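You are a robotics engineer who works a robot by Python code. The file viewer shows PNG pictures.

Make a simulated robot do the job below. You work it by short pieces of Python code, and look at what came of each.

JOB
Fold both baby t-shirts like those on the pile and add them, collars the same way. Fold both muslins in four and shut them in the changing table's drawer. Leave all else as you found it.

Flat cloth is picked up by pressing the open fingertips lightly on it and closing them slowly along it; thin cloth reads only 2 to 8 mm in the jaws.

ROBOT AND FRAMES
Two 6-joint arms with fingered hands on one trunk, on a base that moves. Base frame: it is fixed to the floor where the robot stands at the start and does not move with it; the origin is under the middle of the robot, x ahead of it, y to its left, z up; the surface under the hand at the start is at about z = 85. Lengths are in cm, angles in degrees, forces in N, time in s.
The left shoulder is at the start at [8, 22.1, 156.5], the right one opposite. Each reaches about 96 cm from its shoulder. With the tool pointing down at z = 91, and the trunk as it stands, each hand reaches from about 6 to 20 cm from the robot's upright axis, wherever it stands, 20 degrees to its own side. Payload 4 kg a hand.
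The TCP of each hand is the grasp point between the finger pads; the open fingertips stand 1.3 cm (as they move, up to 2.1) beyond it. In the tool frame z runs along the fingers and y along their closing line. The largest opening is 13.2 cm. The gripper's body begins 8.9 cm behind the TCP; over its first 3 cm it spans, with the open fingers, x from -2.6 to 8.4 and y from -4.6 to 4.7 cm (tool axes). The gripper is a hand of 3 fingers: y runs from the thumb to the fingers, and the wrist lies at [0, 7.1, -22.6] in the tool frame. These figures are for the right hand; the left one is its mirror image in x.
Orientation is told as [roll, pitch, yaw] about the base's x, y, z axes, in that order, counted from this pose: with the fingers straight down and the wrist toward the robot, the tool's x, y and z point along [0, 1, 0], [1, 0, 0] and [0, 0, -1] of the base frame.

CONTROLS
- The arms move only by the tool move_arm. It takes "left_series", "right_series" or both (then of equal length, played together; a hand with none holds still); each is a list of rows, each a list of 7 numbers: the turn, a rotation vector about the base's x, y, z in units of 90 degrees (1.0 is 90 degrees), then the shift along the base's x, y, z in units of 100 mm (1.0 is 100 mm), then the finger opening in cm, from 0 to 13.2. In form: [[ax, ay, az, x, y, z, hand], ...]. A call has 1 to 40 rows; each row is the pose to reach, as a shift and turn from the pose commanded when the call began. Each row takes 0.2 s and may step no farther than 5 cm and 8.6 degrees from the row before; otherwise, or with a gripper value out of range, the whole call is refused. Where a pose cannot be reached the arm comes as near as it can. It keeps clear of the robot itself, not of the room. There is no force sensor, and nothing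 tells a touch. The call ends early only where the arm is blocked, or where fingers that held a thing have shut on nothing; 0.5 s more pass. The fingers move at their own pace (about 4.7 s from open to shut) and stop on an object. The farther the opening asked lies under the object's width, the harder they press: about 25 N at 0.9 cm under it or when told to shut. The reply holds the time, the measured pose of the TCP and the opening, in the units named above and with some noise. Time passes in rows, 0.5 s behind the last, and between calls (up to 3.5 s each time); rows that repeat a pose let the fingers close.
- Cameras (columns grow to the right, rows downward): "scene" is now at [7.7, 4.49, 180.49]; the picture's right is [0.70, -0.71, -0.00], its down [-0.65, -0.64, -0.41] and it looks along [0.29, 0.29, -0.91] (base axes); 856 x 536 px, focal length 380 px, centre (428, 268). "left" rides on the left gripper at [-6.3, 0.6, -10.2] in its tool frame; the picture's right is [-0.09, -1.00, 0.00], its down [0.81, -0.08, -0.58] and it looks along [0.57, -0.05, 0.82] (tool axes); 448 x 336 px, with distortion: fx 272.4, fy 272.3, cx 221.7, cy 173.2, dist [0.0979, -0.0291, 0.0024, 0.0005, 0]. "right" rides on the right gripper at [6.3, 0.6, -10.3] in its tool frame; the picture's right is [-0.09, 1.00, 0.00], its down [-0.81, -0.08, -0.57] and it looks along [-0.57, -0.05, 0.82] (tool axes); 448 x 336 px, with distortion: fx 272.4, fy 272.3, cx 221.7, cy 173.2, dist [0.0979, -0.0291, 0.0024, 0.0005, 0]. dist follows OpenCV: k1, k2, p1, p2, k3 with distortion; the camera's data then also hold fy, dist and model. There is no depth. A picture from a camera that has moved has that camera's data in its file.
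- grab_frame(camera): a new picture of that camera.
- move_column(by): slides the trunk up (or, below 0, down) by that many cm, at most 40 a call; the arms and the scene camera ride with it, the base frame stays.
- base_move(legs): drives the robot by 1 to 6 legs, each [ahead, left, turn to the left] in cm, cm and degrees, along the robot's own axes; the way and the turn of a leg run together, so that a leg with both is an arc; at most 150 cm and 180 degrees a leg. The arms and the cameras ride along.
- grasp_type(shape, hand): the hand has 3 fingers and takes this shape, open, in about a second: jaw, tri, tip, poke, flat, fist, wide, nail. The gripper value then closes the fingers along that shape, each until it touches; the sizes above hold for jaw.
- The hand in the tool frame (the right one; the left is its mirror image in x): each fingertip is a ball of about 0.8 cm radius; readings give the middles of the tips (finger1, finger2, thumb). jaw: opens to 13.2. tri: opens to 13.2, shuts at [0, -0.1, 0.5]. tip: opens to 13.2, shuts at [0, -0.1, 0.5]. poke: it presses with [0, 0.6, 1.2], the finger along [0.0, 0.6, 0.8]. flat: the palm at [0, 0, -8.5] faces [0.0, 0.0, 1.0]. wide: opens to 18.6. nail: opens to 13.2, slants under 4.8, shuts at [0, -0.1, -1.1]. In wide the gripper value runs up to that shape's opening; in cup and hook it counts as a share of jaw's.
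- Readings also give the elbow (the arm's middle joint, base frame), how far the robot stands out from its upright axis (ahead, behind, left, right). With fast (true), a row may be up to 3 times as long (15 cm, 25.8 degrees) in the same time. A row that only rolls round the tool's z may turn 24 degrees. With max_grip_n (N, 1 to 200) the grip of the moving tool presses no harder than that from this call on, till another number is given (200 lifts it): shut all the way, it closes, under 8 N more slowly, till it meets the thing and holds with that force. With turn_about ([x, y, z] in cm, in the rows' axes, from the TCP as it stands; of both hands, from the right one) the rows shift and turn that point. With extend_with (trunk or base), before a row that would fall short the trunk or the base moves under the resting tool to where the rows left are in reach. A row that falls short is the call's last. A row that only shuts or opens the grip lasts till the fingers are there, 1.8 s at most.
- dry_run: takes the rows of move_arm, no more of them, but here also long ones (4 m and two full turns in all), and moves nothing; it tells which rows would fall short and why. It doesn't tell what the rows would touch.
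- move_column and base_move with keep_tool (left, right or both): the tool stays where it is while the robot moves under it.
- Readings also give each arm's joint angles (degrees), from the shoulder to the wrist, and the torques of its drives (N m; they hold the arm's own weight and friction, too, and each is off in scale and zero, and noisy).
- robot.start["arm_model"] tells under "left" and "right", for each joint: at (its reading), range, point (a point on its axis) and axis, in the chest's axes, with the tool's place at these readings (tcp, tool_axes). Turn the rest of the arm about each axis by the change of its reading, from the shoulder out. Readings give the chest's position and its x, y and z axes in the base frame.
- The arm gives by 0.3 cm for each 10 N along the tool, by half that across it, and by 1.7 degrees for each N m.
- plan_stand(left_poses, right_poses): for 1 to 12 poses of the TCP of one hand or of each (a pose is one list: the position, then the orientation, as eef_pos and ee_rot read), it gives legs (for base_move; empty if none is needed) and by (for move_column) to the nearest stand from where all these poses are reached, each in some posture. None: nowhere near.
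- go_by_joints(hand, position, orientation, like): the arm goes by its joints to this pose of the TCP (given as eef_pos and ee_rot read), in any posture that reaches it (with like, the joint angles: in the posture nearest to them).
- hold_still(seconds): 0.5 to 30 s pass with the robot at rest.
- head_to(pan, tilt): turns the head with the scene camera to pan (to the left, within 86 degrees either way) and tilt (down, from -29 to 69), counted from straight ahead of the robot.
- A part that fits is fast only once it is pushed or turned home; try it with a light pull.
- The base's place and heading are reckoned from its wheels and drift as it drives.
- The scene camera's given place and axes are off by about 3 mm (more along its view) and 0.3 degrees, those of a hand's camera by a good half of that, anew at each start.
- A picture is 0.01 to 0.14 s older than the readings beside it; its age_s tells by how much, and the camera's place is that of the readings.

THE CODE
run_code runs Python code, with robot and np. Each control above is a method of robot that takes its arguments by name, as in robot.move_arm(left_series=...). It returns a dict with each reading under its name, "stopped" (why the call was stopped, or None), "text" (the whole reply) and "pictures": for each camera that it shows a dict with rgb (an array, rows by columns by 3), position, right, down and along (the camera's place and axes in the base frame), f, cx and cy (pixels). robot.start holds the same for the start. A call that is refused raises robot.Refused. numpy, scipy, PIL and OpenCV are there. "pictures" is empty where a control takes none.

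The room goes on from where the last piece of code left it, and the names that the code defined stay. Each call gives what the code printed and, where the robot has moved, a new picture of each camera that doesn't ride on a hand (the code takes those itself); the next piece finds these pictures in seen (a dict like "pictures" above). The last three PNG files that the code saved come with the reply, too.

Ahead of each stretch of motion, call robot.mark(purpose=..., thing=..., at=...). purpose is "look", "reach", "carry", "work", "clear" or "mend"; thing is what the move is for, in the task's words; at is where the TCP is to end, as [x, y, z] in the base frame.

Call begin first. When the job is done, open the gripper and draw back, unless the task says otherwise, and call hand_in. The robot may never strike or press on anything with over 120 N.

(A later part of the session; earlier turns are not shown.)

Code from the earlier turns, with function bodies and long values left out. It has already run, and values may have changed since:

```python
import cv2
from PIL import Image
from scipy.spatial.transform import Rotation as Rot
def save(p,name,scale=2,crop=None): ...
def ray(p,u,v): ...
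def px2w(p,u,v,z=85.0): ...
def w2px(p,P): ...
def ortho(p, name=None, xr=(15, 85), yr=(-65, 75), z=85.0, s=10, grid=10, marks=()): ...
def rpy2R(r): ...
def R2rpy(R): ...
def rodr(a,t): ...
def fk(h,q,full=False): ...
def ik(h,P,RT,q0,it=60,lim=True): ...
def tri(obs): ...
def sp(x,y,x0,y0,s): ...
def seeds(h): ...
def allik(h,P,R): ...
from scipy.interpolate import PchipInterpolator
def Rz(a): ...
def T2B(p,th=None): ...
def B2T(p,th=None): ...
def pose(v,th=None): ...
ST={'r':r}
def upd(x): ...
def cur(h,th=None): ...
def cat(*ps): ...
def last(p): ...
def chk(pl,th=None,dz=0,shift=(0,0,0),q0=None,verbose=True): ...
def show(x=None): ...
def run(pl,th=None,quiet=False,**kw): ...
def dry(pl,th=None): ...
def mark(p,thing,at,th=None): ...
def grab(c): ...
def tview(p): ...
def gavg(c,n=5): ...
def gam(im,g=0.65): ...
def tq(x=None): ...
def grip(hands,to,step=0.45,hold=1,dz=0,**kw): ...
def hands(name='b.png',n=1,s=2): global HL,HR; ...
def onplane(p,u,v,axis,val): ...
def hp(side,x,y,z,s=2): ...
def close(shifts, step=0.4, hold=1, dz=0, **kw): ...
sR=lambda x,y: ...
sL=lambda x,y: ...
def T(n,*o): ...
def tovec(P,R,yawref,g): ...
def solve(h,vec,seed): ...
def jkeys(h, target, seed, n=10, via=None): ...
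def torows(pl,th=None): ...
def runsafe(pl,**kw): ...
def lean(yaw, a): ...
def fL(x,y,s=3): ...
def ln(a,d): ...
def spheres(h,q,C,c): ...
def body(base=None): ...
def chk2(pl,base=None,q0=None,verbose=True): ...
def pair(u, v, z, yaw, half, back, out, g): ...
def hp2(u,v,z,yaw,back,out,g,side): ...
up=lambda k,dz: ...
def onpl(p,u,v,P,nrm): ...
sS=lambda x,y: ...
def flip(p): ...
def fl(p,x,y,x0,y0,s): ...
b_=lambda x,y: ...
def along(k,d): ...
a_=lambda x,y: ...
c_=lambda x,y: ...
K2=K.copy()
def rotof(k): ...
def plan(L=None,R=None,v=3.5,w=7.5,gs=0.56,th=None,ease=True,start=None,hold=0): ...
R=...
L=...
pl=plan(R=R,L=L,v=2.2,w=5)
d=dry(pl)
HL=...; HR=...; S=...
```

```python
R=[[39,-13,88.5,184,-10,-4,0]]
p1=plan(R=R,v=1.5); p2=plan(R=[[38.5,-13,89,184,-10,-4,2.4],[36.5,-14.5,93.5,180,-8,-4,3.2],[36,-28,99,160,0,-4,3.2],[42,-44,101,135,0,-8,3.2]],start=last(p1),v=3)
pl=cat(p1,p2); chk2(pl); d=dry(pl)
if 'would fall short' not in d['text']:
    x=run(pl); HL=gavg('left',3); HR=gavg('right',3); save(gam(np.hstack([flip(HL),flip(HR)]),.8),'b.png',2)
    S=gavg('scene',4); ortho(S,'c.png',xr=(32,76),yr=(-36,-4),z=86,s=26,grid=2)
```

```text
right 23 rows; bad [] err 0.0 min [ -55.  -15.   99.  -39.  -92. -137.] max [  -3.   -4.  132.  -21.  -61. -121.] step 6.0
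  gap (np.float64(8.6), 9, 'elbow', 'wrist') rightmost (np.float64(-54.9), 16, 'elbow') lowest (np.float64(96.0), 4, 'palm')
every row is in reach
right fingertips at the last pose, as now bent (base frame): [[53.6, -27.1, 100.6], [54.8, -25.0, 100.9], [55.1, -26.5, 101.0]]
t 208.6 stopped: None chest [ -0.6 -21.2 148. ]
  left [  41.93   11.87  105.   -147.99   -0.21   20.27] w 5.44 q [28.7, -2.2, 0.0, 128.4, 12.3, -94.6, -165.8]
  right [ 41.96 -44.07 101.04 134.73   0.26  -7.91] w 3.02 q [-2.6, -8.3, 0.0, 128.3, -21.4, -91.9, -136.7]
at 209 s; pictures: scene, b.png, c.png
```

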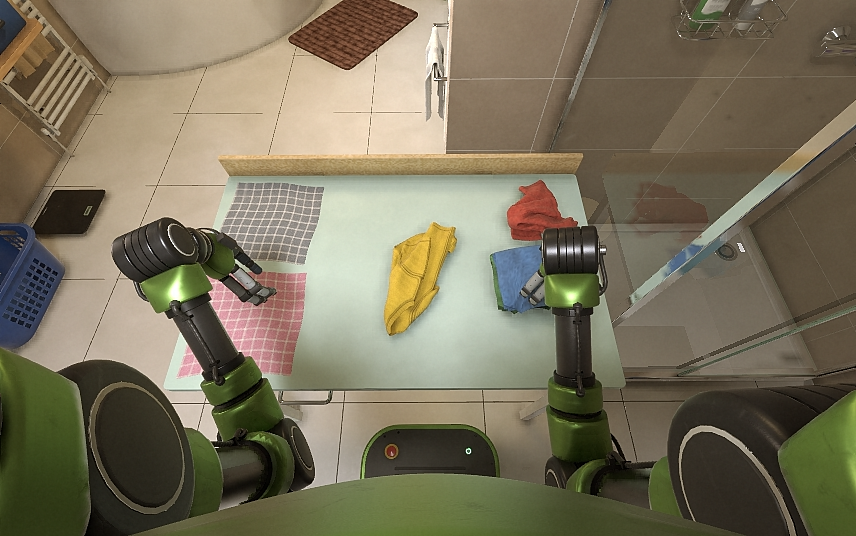

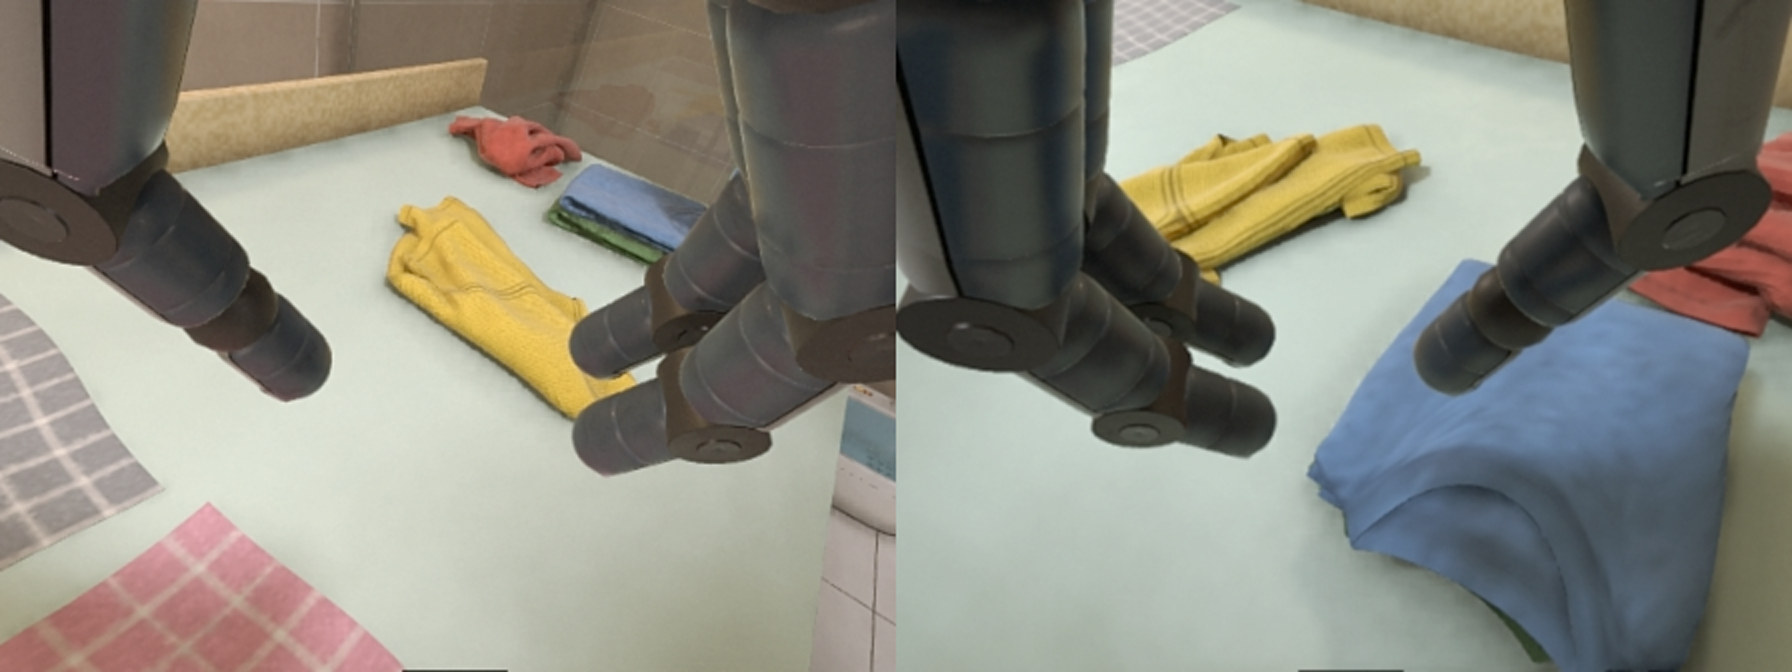

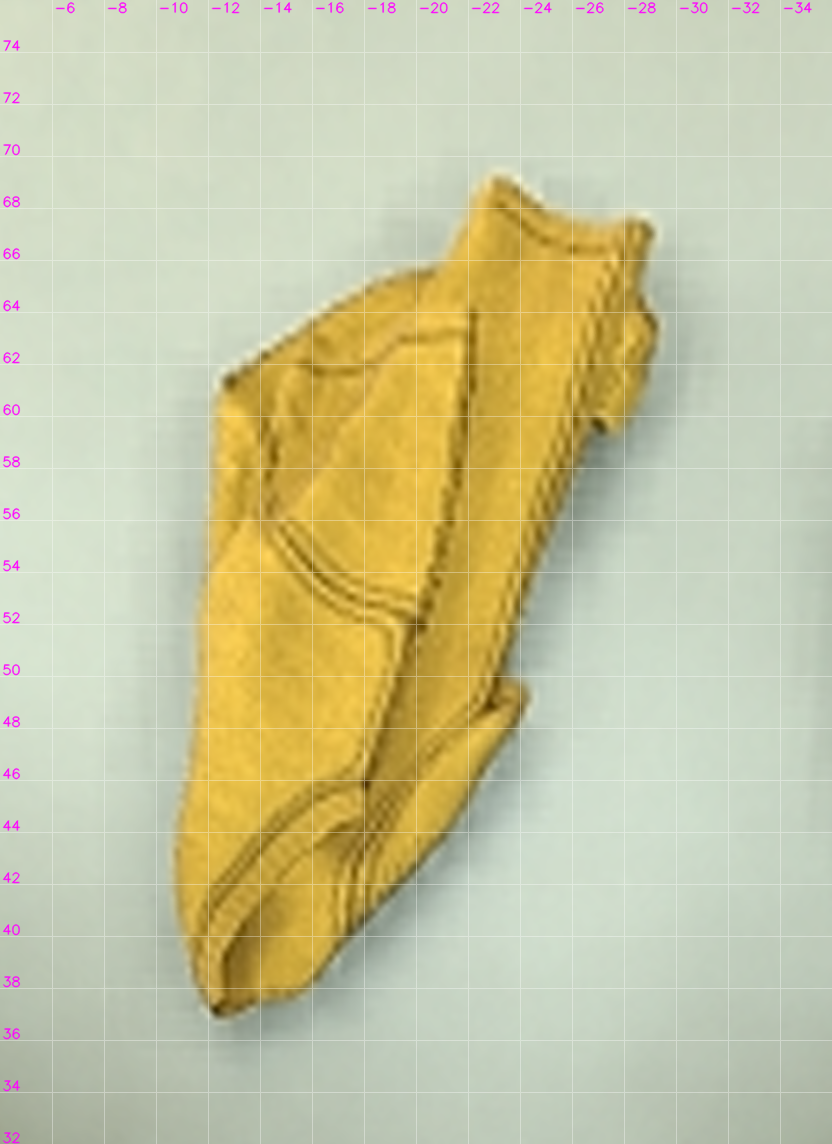

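```python
import inspect
show()
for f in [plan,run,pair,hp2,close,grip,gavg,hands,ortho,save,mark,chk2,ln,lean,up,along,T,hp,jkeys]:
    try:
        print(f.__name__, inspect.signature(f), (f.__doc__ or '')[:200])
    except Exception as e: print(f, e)
S=gavg('scene',6)
save(S,'s.png',1.5)
ortho(S,'o.png',(20,90),(-70,20),85.5,12,5)
hands('h.png',4)
```

```text
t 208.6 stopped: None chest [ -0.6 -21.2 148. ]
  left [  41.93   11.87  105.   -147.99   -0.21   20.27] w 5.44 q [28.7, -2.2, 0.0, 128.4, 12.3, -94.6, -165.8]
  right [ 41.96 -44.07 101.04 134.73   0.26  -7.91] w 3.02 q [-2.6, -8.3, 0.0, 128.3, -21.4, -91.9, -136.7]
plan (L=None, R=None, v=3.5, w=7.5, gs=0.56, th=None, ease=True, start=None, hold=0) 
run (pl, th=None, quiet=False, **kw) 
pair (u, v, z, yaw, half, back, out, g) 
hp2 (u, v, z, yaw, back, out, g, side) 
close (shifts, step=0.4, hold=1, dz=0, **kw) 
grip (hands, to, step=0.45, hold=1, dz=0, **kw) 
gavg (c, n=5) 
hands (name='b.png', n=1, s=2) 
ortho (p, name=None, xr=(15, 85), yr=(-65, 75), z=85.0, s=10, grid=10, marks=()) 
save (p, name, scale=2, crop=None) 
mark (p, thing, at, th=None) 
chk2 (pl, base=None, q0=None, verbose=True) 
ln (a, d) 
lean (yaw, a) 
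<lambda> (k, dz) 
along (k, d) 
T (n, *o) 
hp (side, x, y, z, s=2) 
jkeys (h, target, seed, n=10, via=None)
at 209 s; pictures: s.png, o.png, h.png
```

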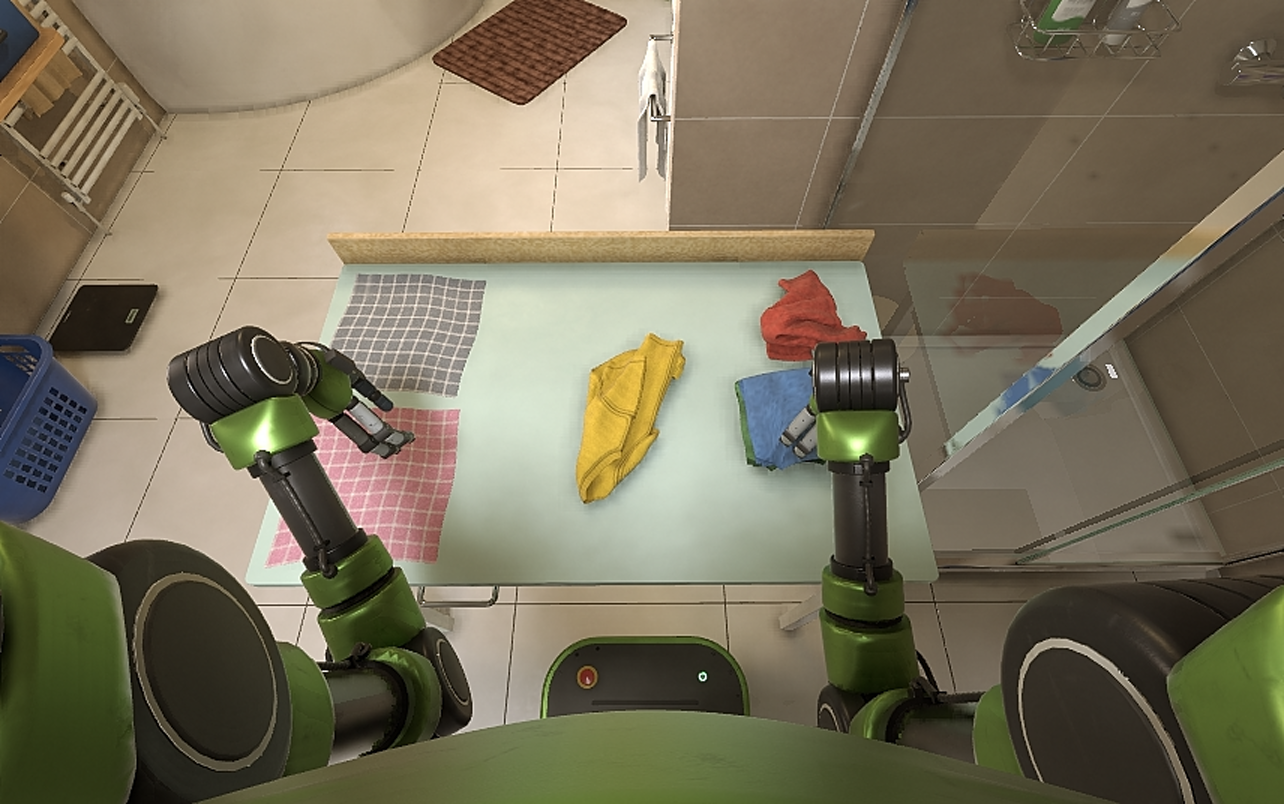

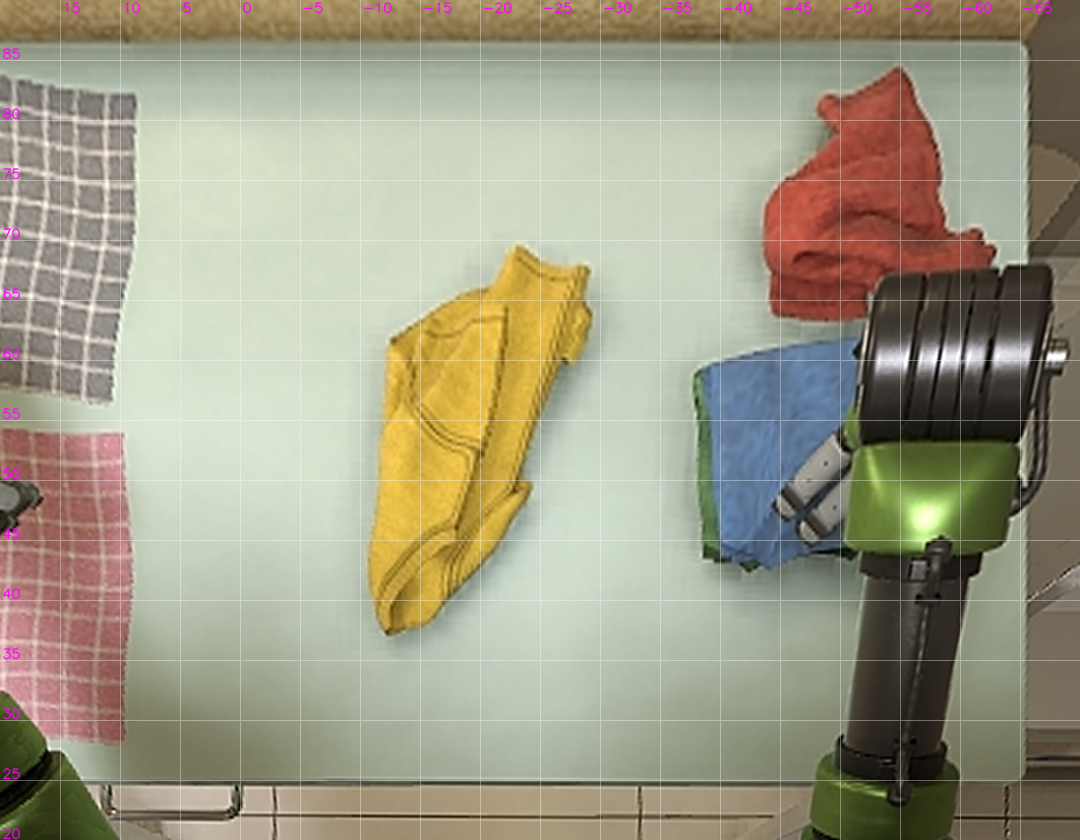

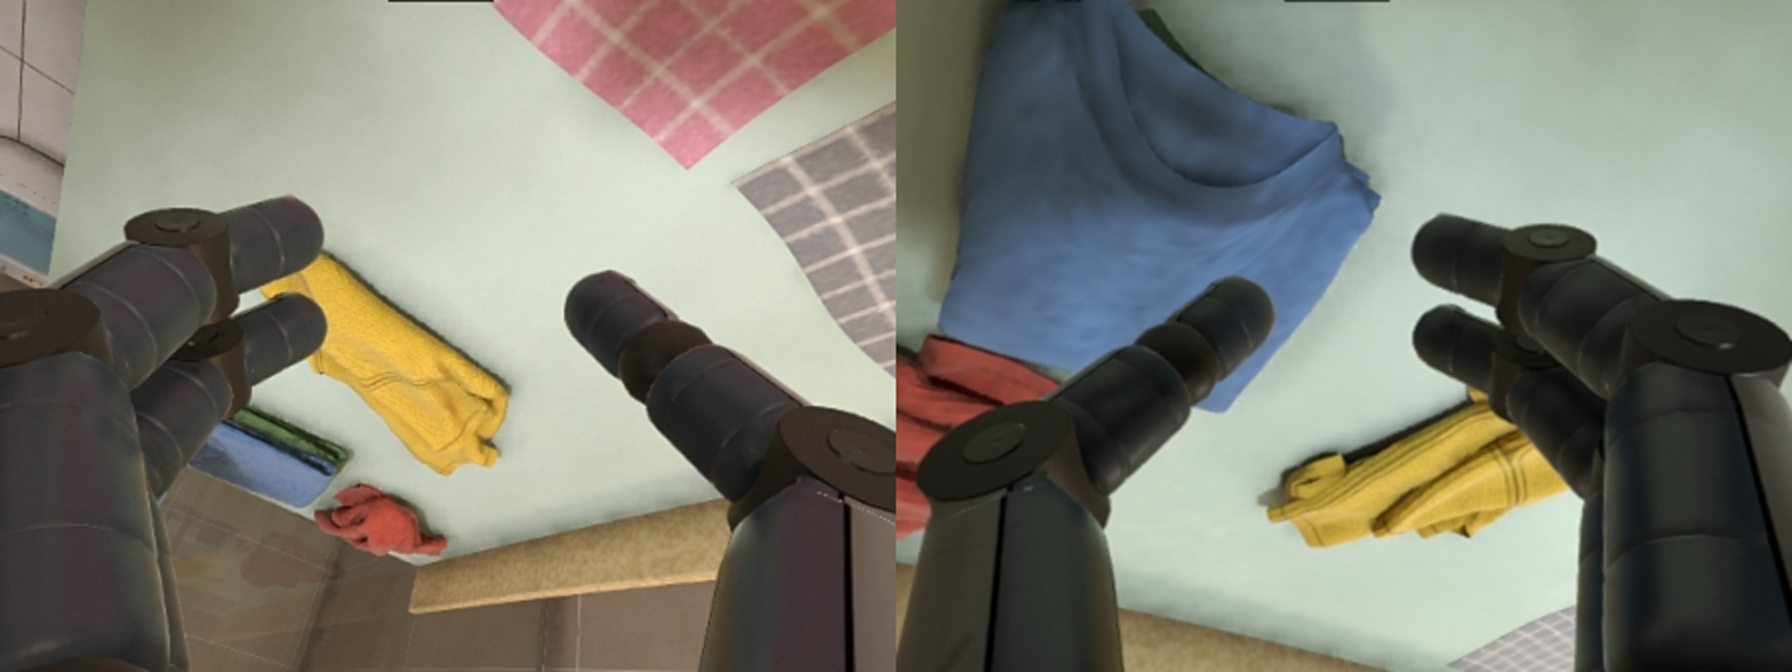

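```python
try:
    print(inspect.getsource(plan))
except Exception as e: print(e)
S=gavg('scene',16)
save(S,'s.png',7,crop=(360,205,480,350))
HR=gavg('right',10); HL=gavg('left',10)
save(HR,'r.png',7,crop=(175,180,345,290))
save(HL,'l.png',7,crop=(120,115,270,250))
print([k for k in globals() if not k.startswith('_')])
```

```text
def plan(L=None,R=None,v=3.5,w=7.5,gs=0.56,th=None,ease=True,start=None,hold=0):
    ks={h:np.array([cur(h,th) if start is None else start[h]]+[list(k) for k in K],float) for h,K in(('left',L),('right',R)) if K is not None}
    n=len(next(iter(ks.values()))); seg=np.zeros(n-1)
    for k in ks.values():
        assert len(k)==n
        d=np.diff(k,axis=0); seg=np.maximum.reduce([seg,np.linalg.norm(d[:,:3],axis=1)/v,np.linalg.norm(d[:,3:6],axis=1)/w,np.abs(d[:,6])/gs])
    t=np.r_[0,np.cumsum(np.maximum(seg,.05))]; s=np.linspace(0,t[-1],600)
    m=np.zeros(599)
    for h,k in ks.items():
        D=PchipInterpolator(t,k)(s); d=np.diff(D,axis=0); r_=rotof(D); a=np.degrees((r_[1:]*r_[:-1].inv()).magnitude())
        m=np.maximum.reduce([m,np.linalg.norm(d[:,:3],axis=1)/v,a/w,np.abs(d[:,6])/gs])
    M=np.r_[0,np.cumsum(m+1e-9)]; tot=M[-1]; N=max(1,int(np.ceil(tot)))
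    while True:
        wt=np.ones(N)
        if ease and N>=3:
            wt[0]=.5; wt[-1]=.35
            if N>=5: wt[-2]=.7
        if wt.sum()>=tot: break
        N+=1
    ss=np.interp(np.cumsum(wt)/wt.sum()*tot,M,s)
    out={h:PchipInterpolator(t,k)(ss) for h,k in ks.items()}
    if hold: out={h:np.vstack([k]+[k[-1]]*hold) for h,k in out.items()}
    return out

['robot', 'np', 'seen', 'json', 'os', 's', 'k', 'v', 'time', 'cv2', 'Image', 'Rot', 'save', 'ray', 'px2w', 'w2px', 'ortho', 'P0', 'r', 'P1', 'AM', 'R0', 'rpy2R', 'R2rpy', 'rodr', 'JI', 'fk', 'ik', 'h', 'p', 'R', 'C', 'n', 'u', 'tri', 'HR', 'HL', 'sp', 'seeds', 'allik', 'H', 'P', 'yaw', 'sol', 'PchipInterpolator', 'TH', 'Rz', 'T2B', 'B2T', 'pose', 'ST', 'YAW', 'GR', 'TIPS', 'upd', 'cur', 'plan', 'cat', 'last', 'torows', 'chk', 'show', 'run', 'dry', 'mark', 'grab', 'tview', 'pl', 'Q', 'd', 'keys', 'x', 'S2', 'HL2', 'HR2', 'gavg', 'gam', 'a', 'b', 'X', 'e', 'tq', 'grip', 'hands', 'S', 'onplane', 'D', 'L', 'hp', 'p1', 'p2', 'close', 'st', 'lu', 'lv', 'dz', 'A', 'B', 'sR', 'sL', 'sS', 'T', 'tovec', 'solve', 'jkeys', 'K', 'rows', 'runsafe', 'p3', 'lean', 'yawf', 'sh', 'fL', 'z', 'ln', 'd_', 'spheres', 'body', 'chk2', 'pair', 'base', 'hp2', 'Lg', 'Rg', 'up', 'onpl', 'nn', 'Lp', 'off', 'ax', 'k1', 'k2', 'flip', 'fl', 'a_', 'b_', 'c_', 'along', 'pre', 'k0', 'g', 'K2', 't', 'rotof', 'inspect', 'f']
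at 209 s; pictures: s.png, r.png, l.png
```

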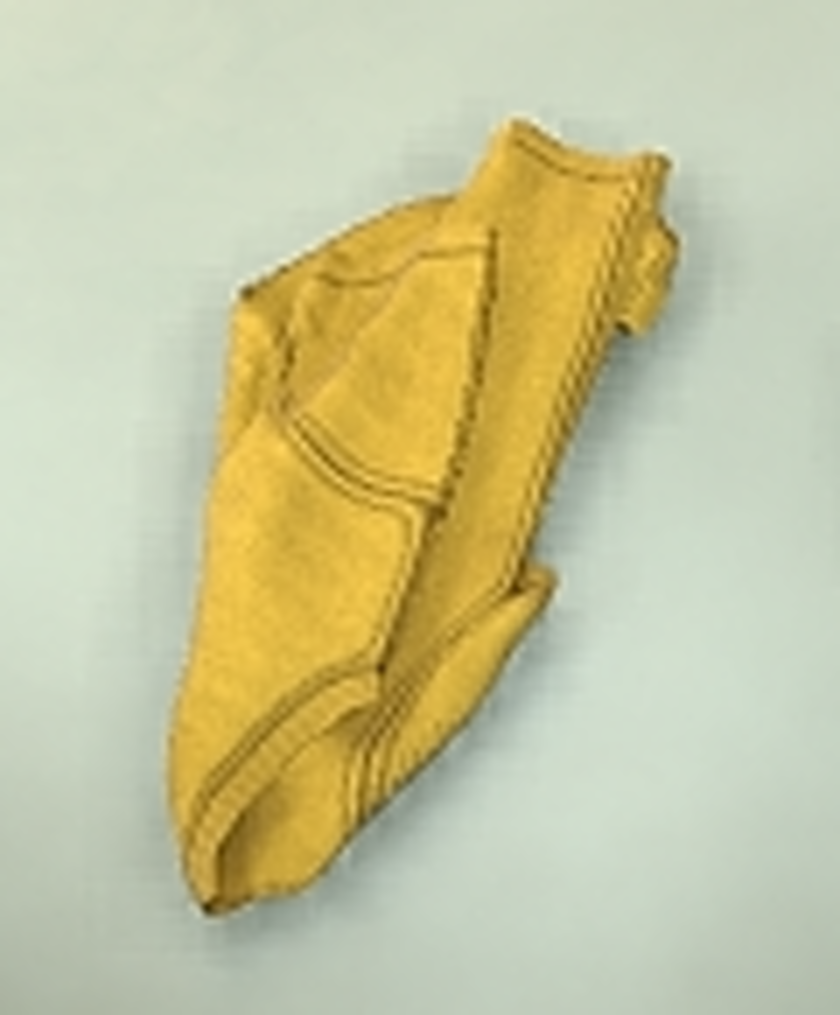

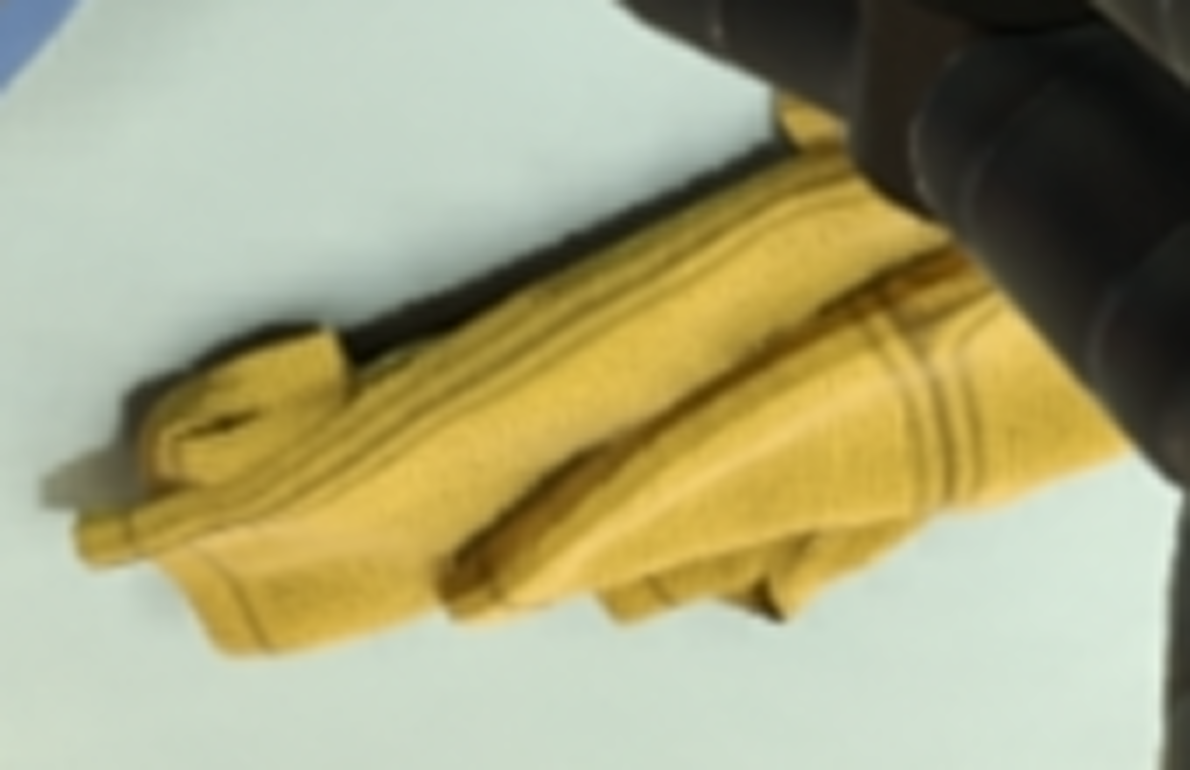

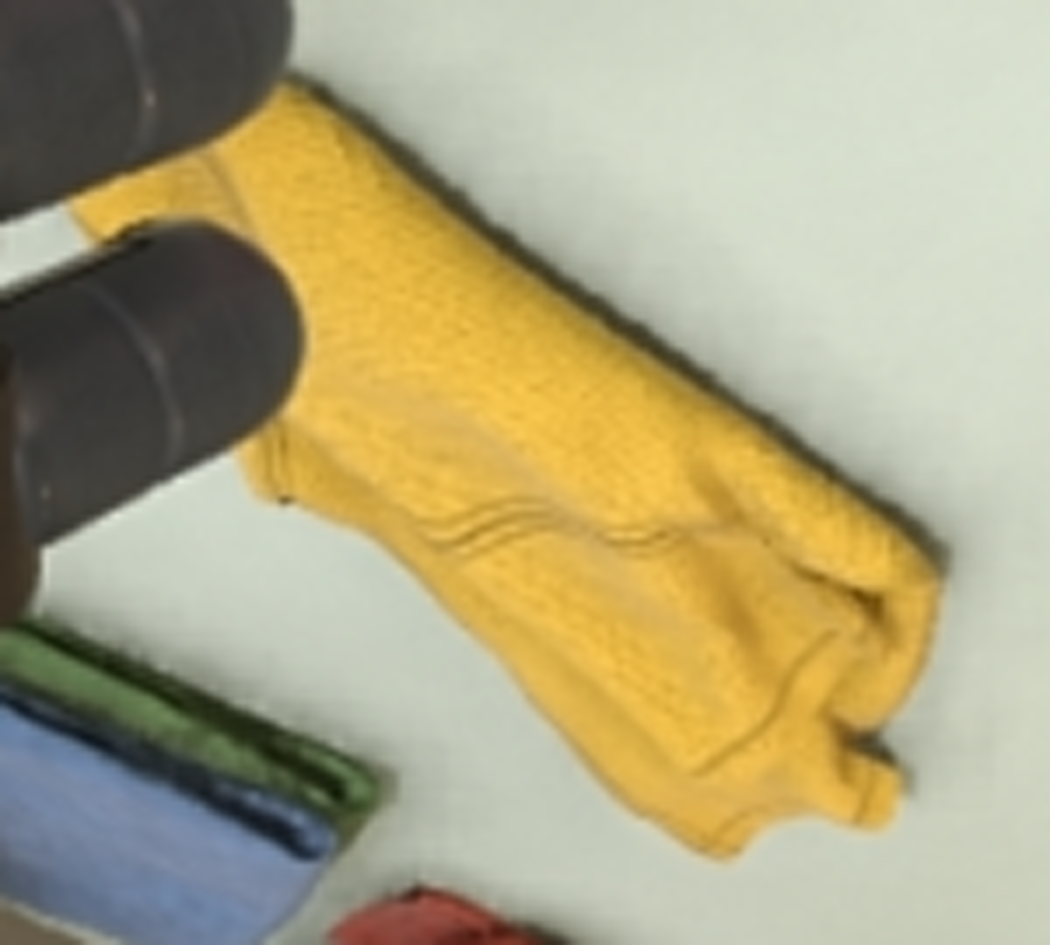

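```python
s_=lambda x,y:(S,*sp(x,y,360,205,7))
r_=lambda x,y:(HR,*sp(x,y,175,180,7))
l_=lambda x,y:(HL,*sp(x,y,120,115,7))
T('hem corner',s_(660,158),r_(80,535),l_(722,855))
T('hem fold',s_(515,120),r_(228,655),l_(885,825))
T('sleeve tip',s_(492,230),r_(450,612))
T('tuck',s_(632,335),r_(330,330))
T('armpit R',s_(552,575),r_(780,105))
T('left corner',s_(243,293),l_(940,580))
print(px2w(S,*sp(210,912,360,205,7),86))
```

```text
hem corner [ 66.5 -28.7  86.7] [array([0.2, 0.8]), array([-0.2,  0.9]), array([0.5, 0.2])]
hem fold [ 68.6 -23.1  86.5] [array([-0. ,  0.5]), array([ 0.1, -0.7]), array([0.5, 1. ])]
sleeve tip [ 62.4 -22.1  88.6] [array([ 0. , -0.1]), array([ 0.1, -0.1])]
tuck [ 59.6 -27.4  85.5] [array([-0.1,  0.2]), array([-0.3,  0.4])]
armpit R [ 49.7 -24.2  85.4] [array([-0., -0.]), array([ 0.1, -0.1])]
left corner [ 61.5 -12.7  85.7] [array([-0. , -0.1]), array([-0.1, -0.1])]
[ 36.98612588 -12.42075104  86.        ]
at 209 s; pictures: none, as the robot has not moved
```

```python
print({k:ST['r'][k] for k in ST['r'] if 'stand' in k or 'out' in k or 'chest' in k})
yaw=160
G=[66.6,-27.0,86.7,yaw,*lean(yaw,12),3.2]
pre=along(G,-5)
pl=plan(R=[[55,-35,98,148,1,-5,3.2],pre])
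chk2(pl); chk2(plan(R=[G],start=last(pl)))
d=dry(cat(pl,plan(R=[G],start=last(pl))))
```

```text
{"right joints allow a turn about the tool's z of": [40.0, -30.0], 'stands out': [49.0, 29.0, 45.0, 31.0], 'chest position': [6.91, -20.04, 148.01], 'chest axes': [[0.9383, 0.346, -0.0016], [-0.346, 0.9383, -0.0002], [0.0014, 0.0007, 1.0]]}
right 11 rows; bad [] err 0.0 min [ -16.   -6.   44.  -23.  -92. -139.] max [  -5.   41.  125.  -18.  -63. -136.] step 13.0
  gap (np.float64(25.3), 6, 'elbow', 'elbow') rightmost (np.float64(-52.5), 0, 'elbow') lowest (np.float64(99.0), 10, 'palm')
right 2 rows; bad [] err 0.0 min [ -17.   41.   32.  -21.  -58. -137.] max [ -17.   43.   39.  -19.  -53. -134.] step 7.0
  gap (np.float64(28.5), 0, 'elbow', 'elbow') rightmost (np.float64(-49.4), 0, 'upper') lowest (np.float64(94.1), 1, 'palm')
every row is in reach
right fingertips at the last pose, as now bent (base frame): [[69.5, -3.0, 86.7], [69.4, -0.6, 86.6], [74.3, -1.7, 85.8]]
at 209 s; pictures: scene
```

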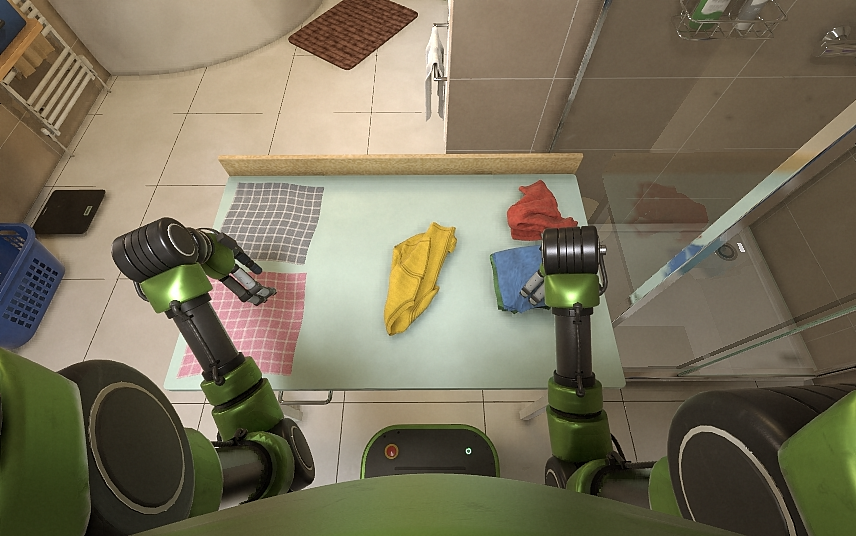

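```python
mark('reach','yellow t-shirt hem corner',G)
run(pl)
HR=gavg('right',4); S=gavg('scene',4)
save(flip(HR),'r.png',3)
tq()
```

```text
t 211.3 stopped: None chest [ -0.4 -21.1 148. ]
  left [  41.94   11.93  104.98 -147.99   -0.21   20.27] w 5.44 q [28.9, -2.3, 0.0, 128.6, 12.4, -94.7, -165.8]
  right [ 67.64 -27.25  91.56 160.2   11.29  -4.06] w 3.02 q [-16.4, 39.3, 0.0, 46.7, -17.8, -63.7, -139.3]
    left tq [-0.33, 6.94, 0.54, 8.74, 0.0, 0.47, 0.18] tips [[-1.17, 3.5, 0.46], [1.21, 3.45, 0.51], [-0.03, -3.59, 0.38]]
    right tq [0.65, 19.76, -0.43, 8.48, -0.18, 0.4, 0.0] tips [[1.18, 2.37, 0.51], [-1.24, 2.37, 0.66], [-0.01, -2.51, 0.41]]
at 211 s; pictures: scene, r.png
```

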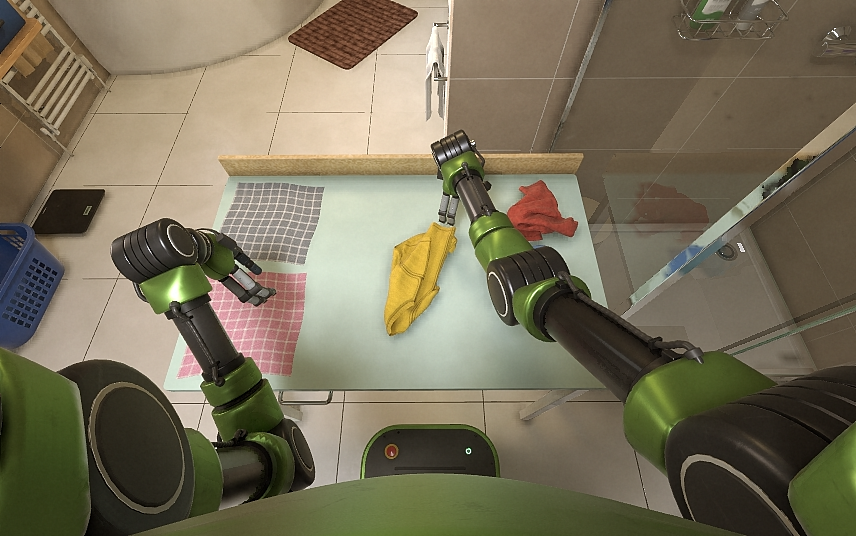

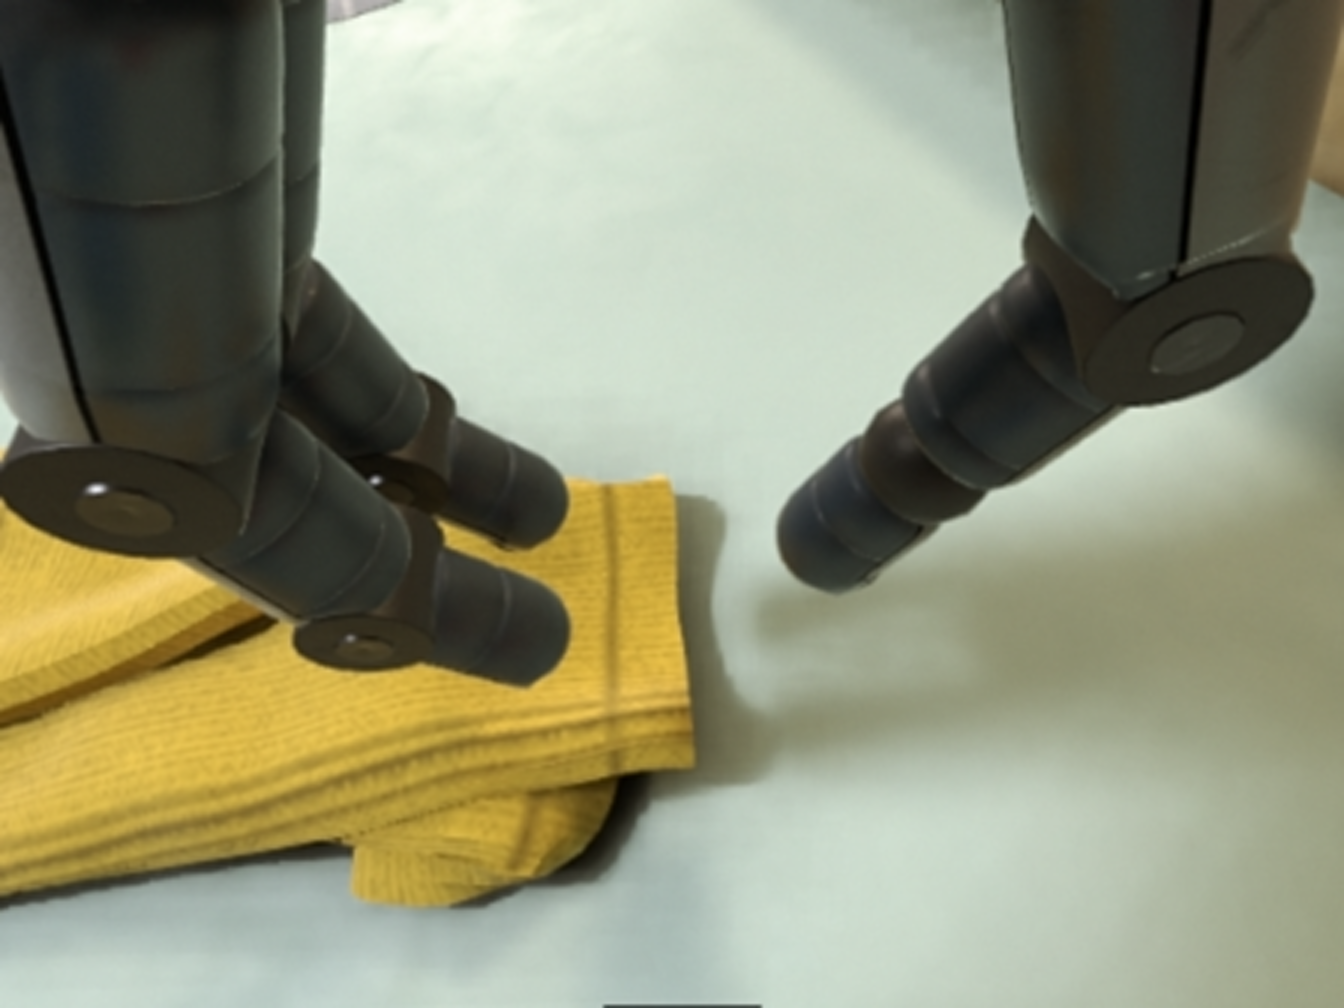

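```python
HRa=HR
f_=lambda x,y:fl(HR,x,y,0,0,3)
S0=gavg('scene',8)
T('corner',f_(694,766),(S0,*sp(660,158,360,205,7)))
T('fold',f_(667,477),(S0,*sp(515,120,360,205,7)))
T('tuck',f_(355,897),(S0,*sp(632,335,360,205,7)))
for p in [(694,766),(690,700),(680,600),(667,477)]: print(p,px2w(*f_(*p),86.6).round(1))
def tips(k,h):
    P,R=pose(k); g=k[6]/2+.8
    return np.array([B2T(P+R@np.array(t)) for t in ([1.2,g,.5],[-1.2,g,.5],[0,-g,.4])]).round(1)
print(tips(G,'right'))
im=flip(HR).copy(); im=cv2.resize(im,None,fx=3,fy=3,interpolation=cv2.INTER_CUBIC)
for t in tips(G,'right'):
    x,y=w2px(HR,t-[0,0,.3]); cv2.circle(im,(int((447-x)*3),int((335-y)*3)),30,(255,0,0),2)
Image.fromarray(im).save('r.png')
```

```text
corner [ 66.3 -28.8  87.3] [array([-0.1,  4.5]), array([0.7, 0.4])]
fold [ 68.4 -23.   87.2] [array([ 0.1, -0.3]), array([-0. , -0.1])]
tuck [ 59.4 -27.4  85.9] [array([-0.2,  1.3]), array([0.2, 0.1])]
(694, 766) [ 66.2 -28.7  86.6]
(690, 700) [ 66.6 -27.6  86.6]
(680, 600) [ 67.4 -25.6  86.6]
(667, 477) [ 68.5 -22.6  86.6]
[[ 63.9 -27.3  86.7]
 [ 64.7 -25.   86.7]
 [ 68.7 -27.8  85.8]]
at 211 s; pictures: r.png
```

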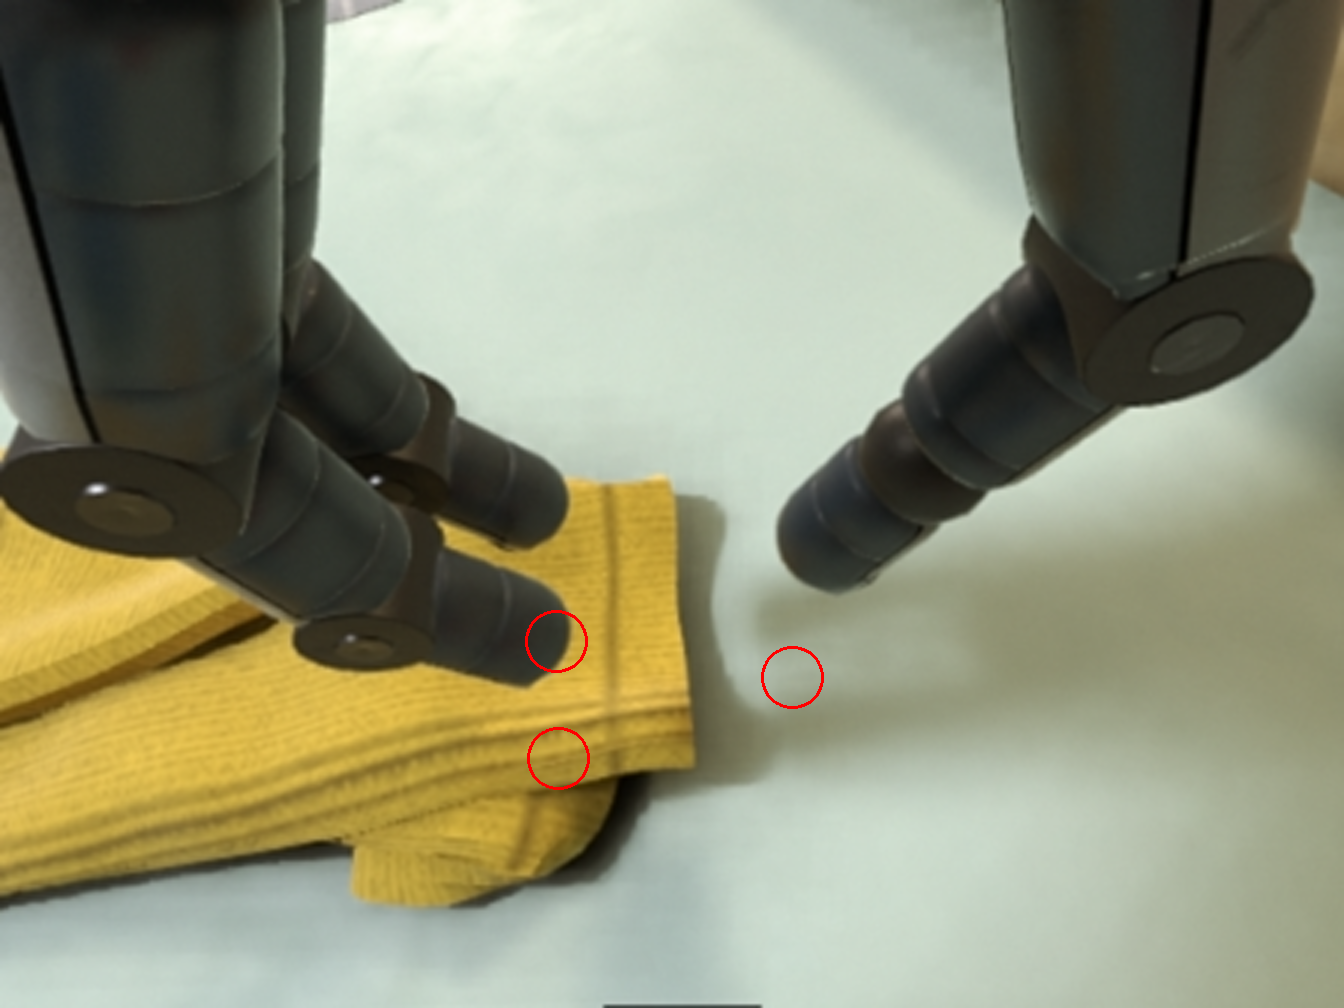

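```python
G=[66.3,-26.8,86.85,yaw,*lean(yaw,16),3.2]
print(tips(G,'right'))
pl=plan(R=[G],v=2.2); chk2(pl); d=dry(pl)
if 'would fall short' not in d['text']:
    run(pl); tq()
    HR=gavg('right',2); a=flip(HR).copy()
    save(a,'r.png',3)
```

```text
[[ 63.6 -27.1  87. ]
 [ 64.4 -24.8  87. ]
 [ 68.4 -27.6  85.8]]
right 4 rows; bad [] err 0.0 min [ -17.   41.   24.  -18.  -62. -138.] max [ -16.   47.   42.  -17.  -53. -136.] step 8.0
  gap (np.float64(28.6), 0, 'elbow', 'elbow') rightmost (np.float64(-49.3), 0, 'upper') lowest (np.float64(94.1), 3, 'palm')
every row is in reach
right fingertips at the last pose, as now bent (base frame): [[69.1, -3.0, 87.0], [69.0, -0.6, 86.9], [73.8, -1.8, 85.8]]
t 212.4 stopped: None chest [ -0.5 -21.1 148. ]
  left [  41.93   11.91  105.   -147.99   -0.21   20.27] w 5.44 q [28.8, -2.3, 0.0, 128.5, 12.4, -94.6, -165.8]
  right [ 66.53 -26.86  87.08 159.89  14.71  -5.49] w 3.06 q [-16.2, 44.9, 0.0, 28.7, -17.2, -54.6, -136.3]
    left tq [0.17, 6.96, 0.27, 8.71, -0.01, 0.53, 0.1] tips [[-1.17, 3.5, 0.46], [1.21, 3.45, 0.51], [-0.03, -3.59, 0.38]]
    right tq [-0.88, 16.94, -0.18, 5.72, 0.33, 0.03, 0.01] tips [[1.18, 2.37, 0.51], [-1.24, 2.37, 0.66], [-0.05, -2.44, 0.39]]
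at 213 s; pictures: scene, r.png
```

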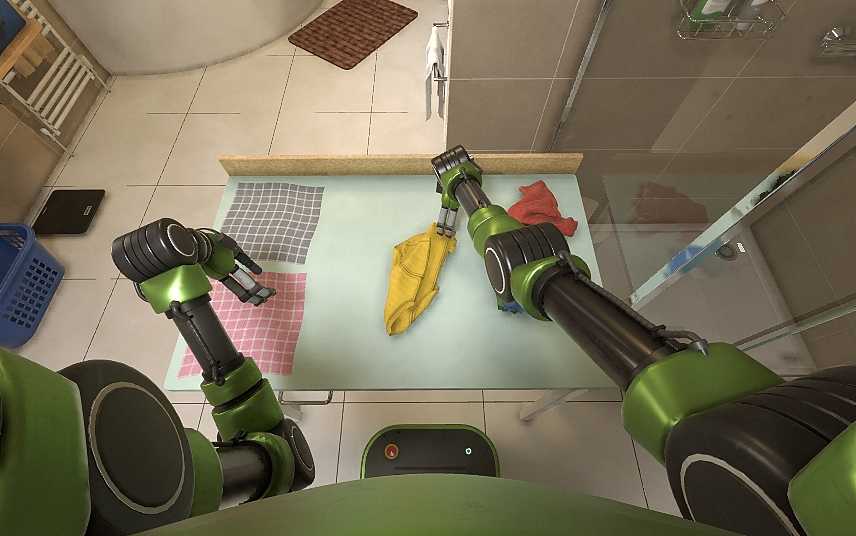

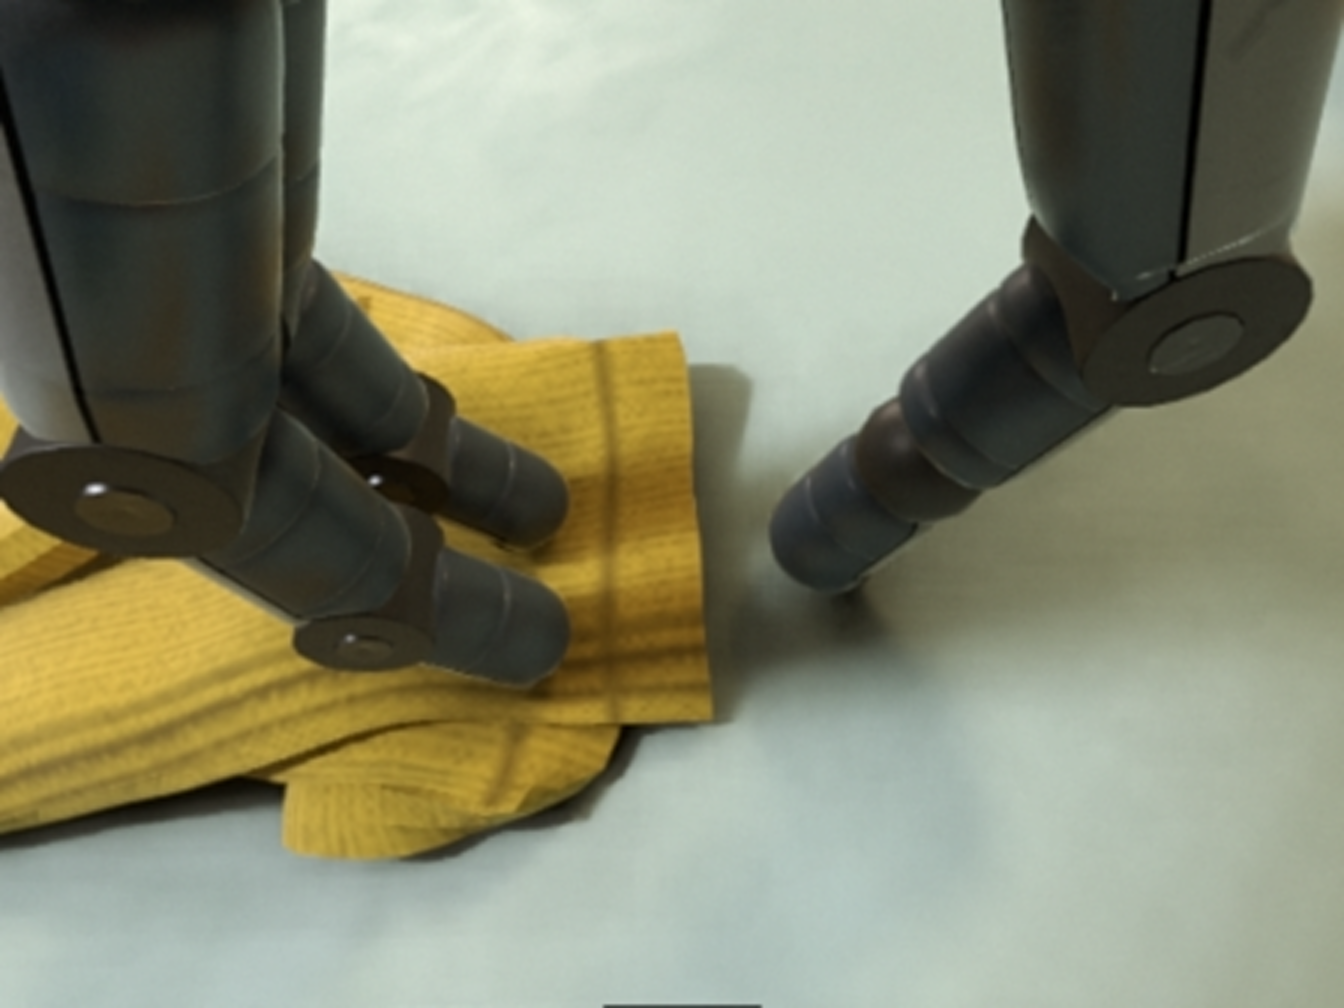

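```python
close(dict(right=(-0.4,0.15)),step=0.4,dz=-0.3)
tq()
HR=gavg('right',2); save(flip(HR),'r.png',3)
```

```text
t 215.4 stopped: None chest [ -0.4 -21.1 148. ]
  left [  41.97   11.93  104.98 -147.99   -0.21   20.27] w 5.44 q [28.8, -2.3, 0.0, 128.5, 12.4, -94.7, -165.8]
  right [ 65.96 -26.67  86.51 159.99  14.91  -5.53] w 0.32 q [-16.5, 43.7, 0.0, 30.1, -17.0, -54.9, -136.3]
    left tq [0.5, 6.81, 0.86, 8.85, 0.06, 0.46, 0.09] tips [[-1.17, 3.5, 0.46], [1.21, 3.45, 0.51], [-0.03, -3.59, 0.38]]
    right tq [0.25, 19.69, -0.56, 7.13, -0.21, 0.15, -0.03] tips [[1.21, 0.27, 0.24], [-1.18, 0.48, 0.34], [0.02, -0.18, -0.09]]
at 215 s; pictures: scene, r.png
```

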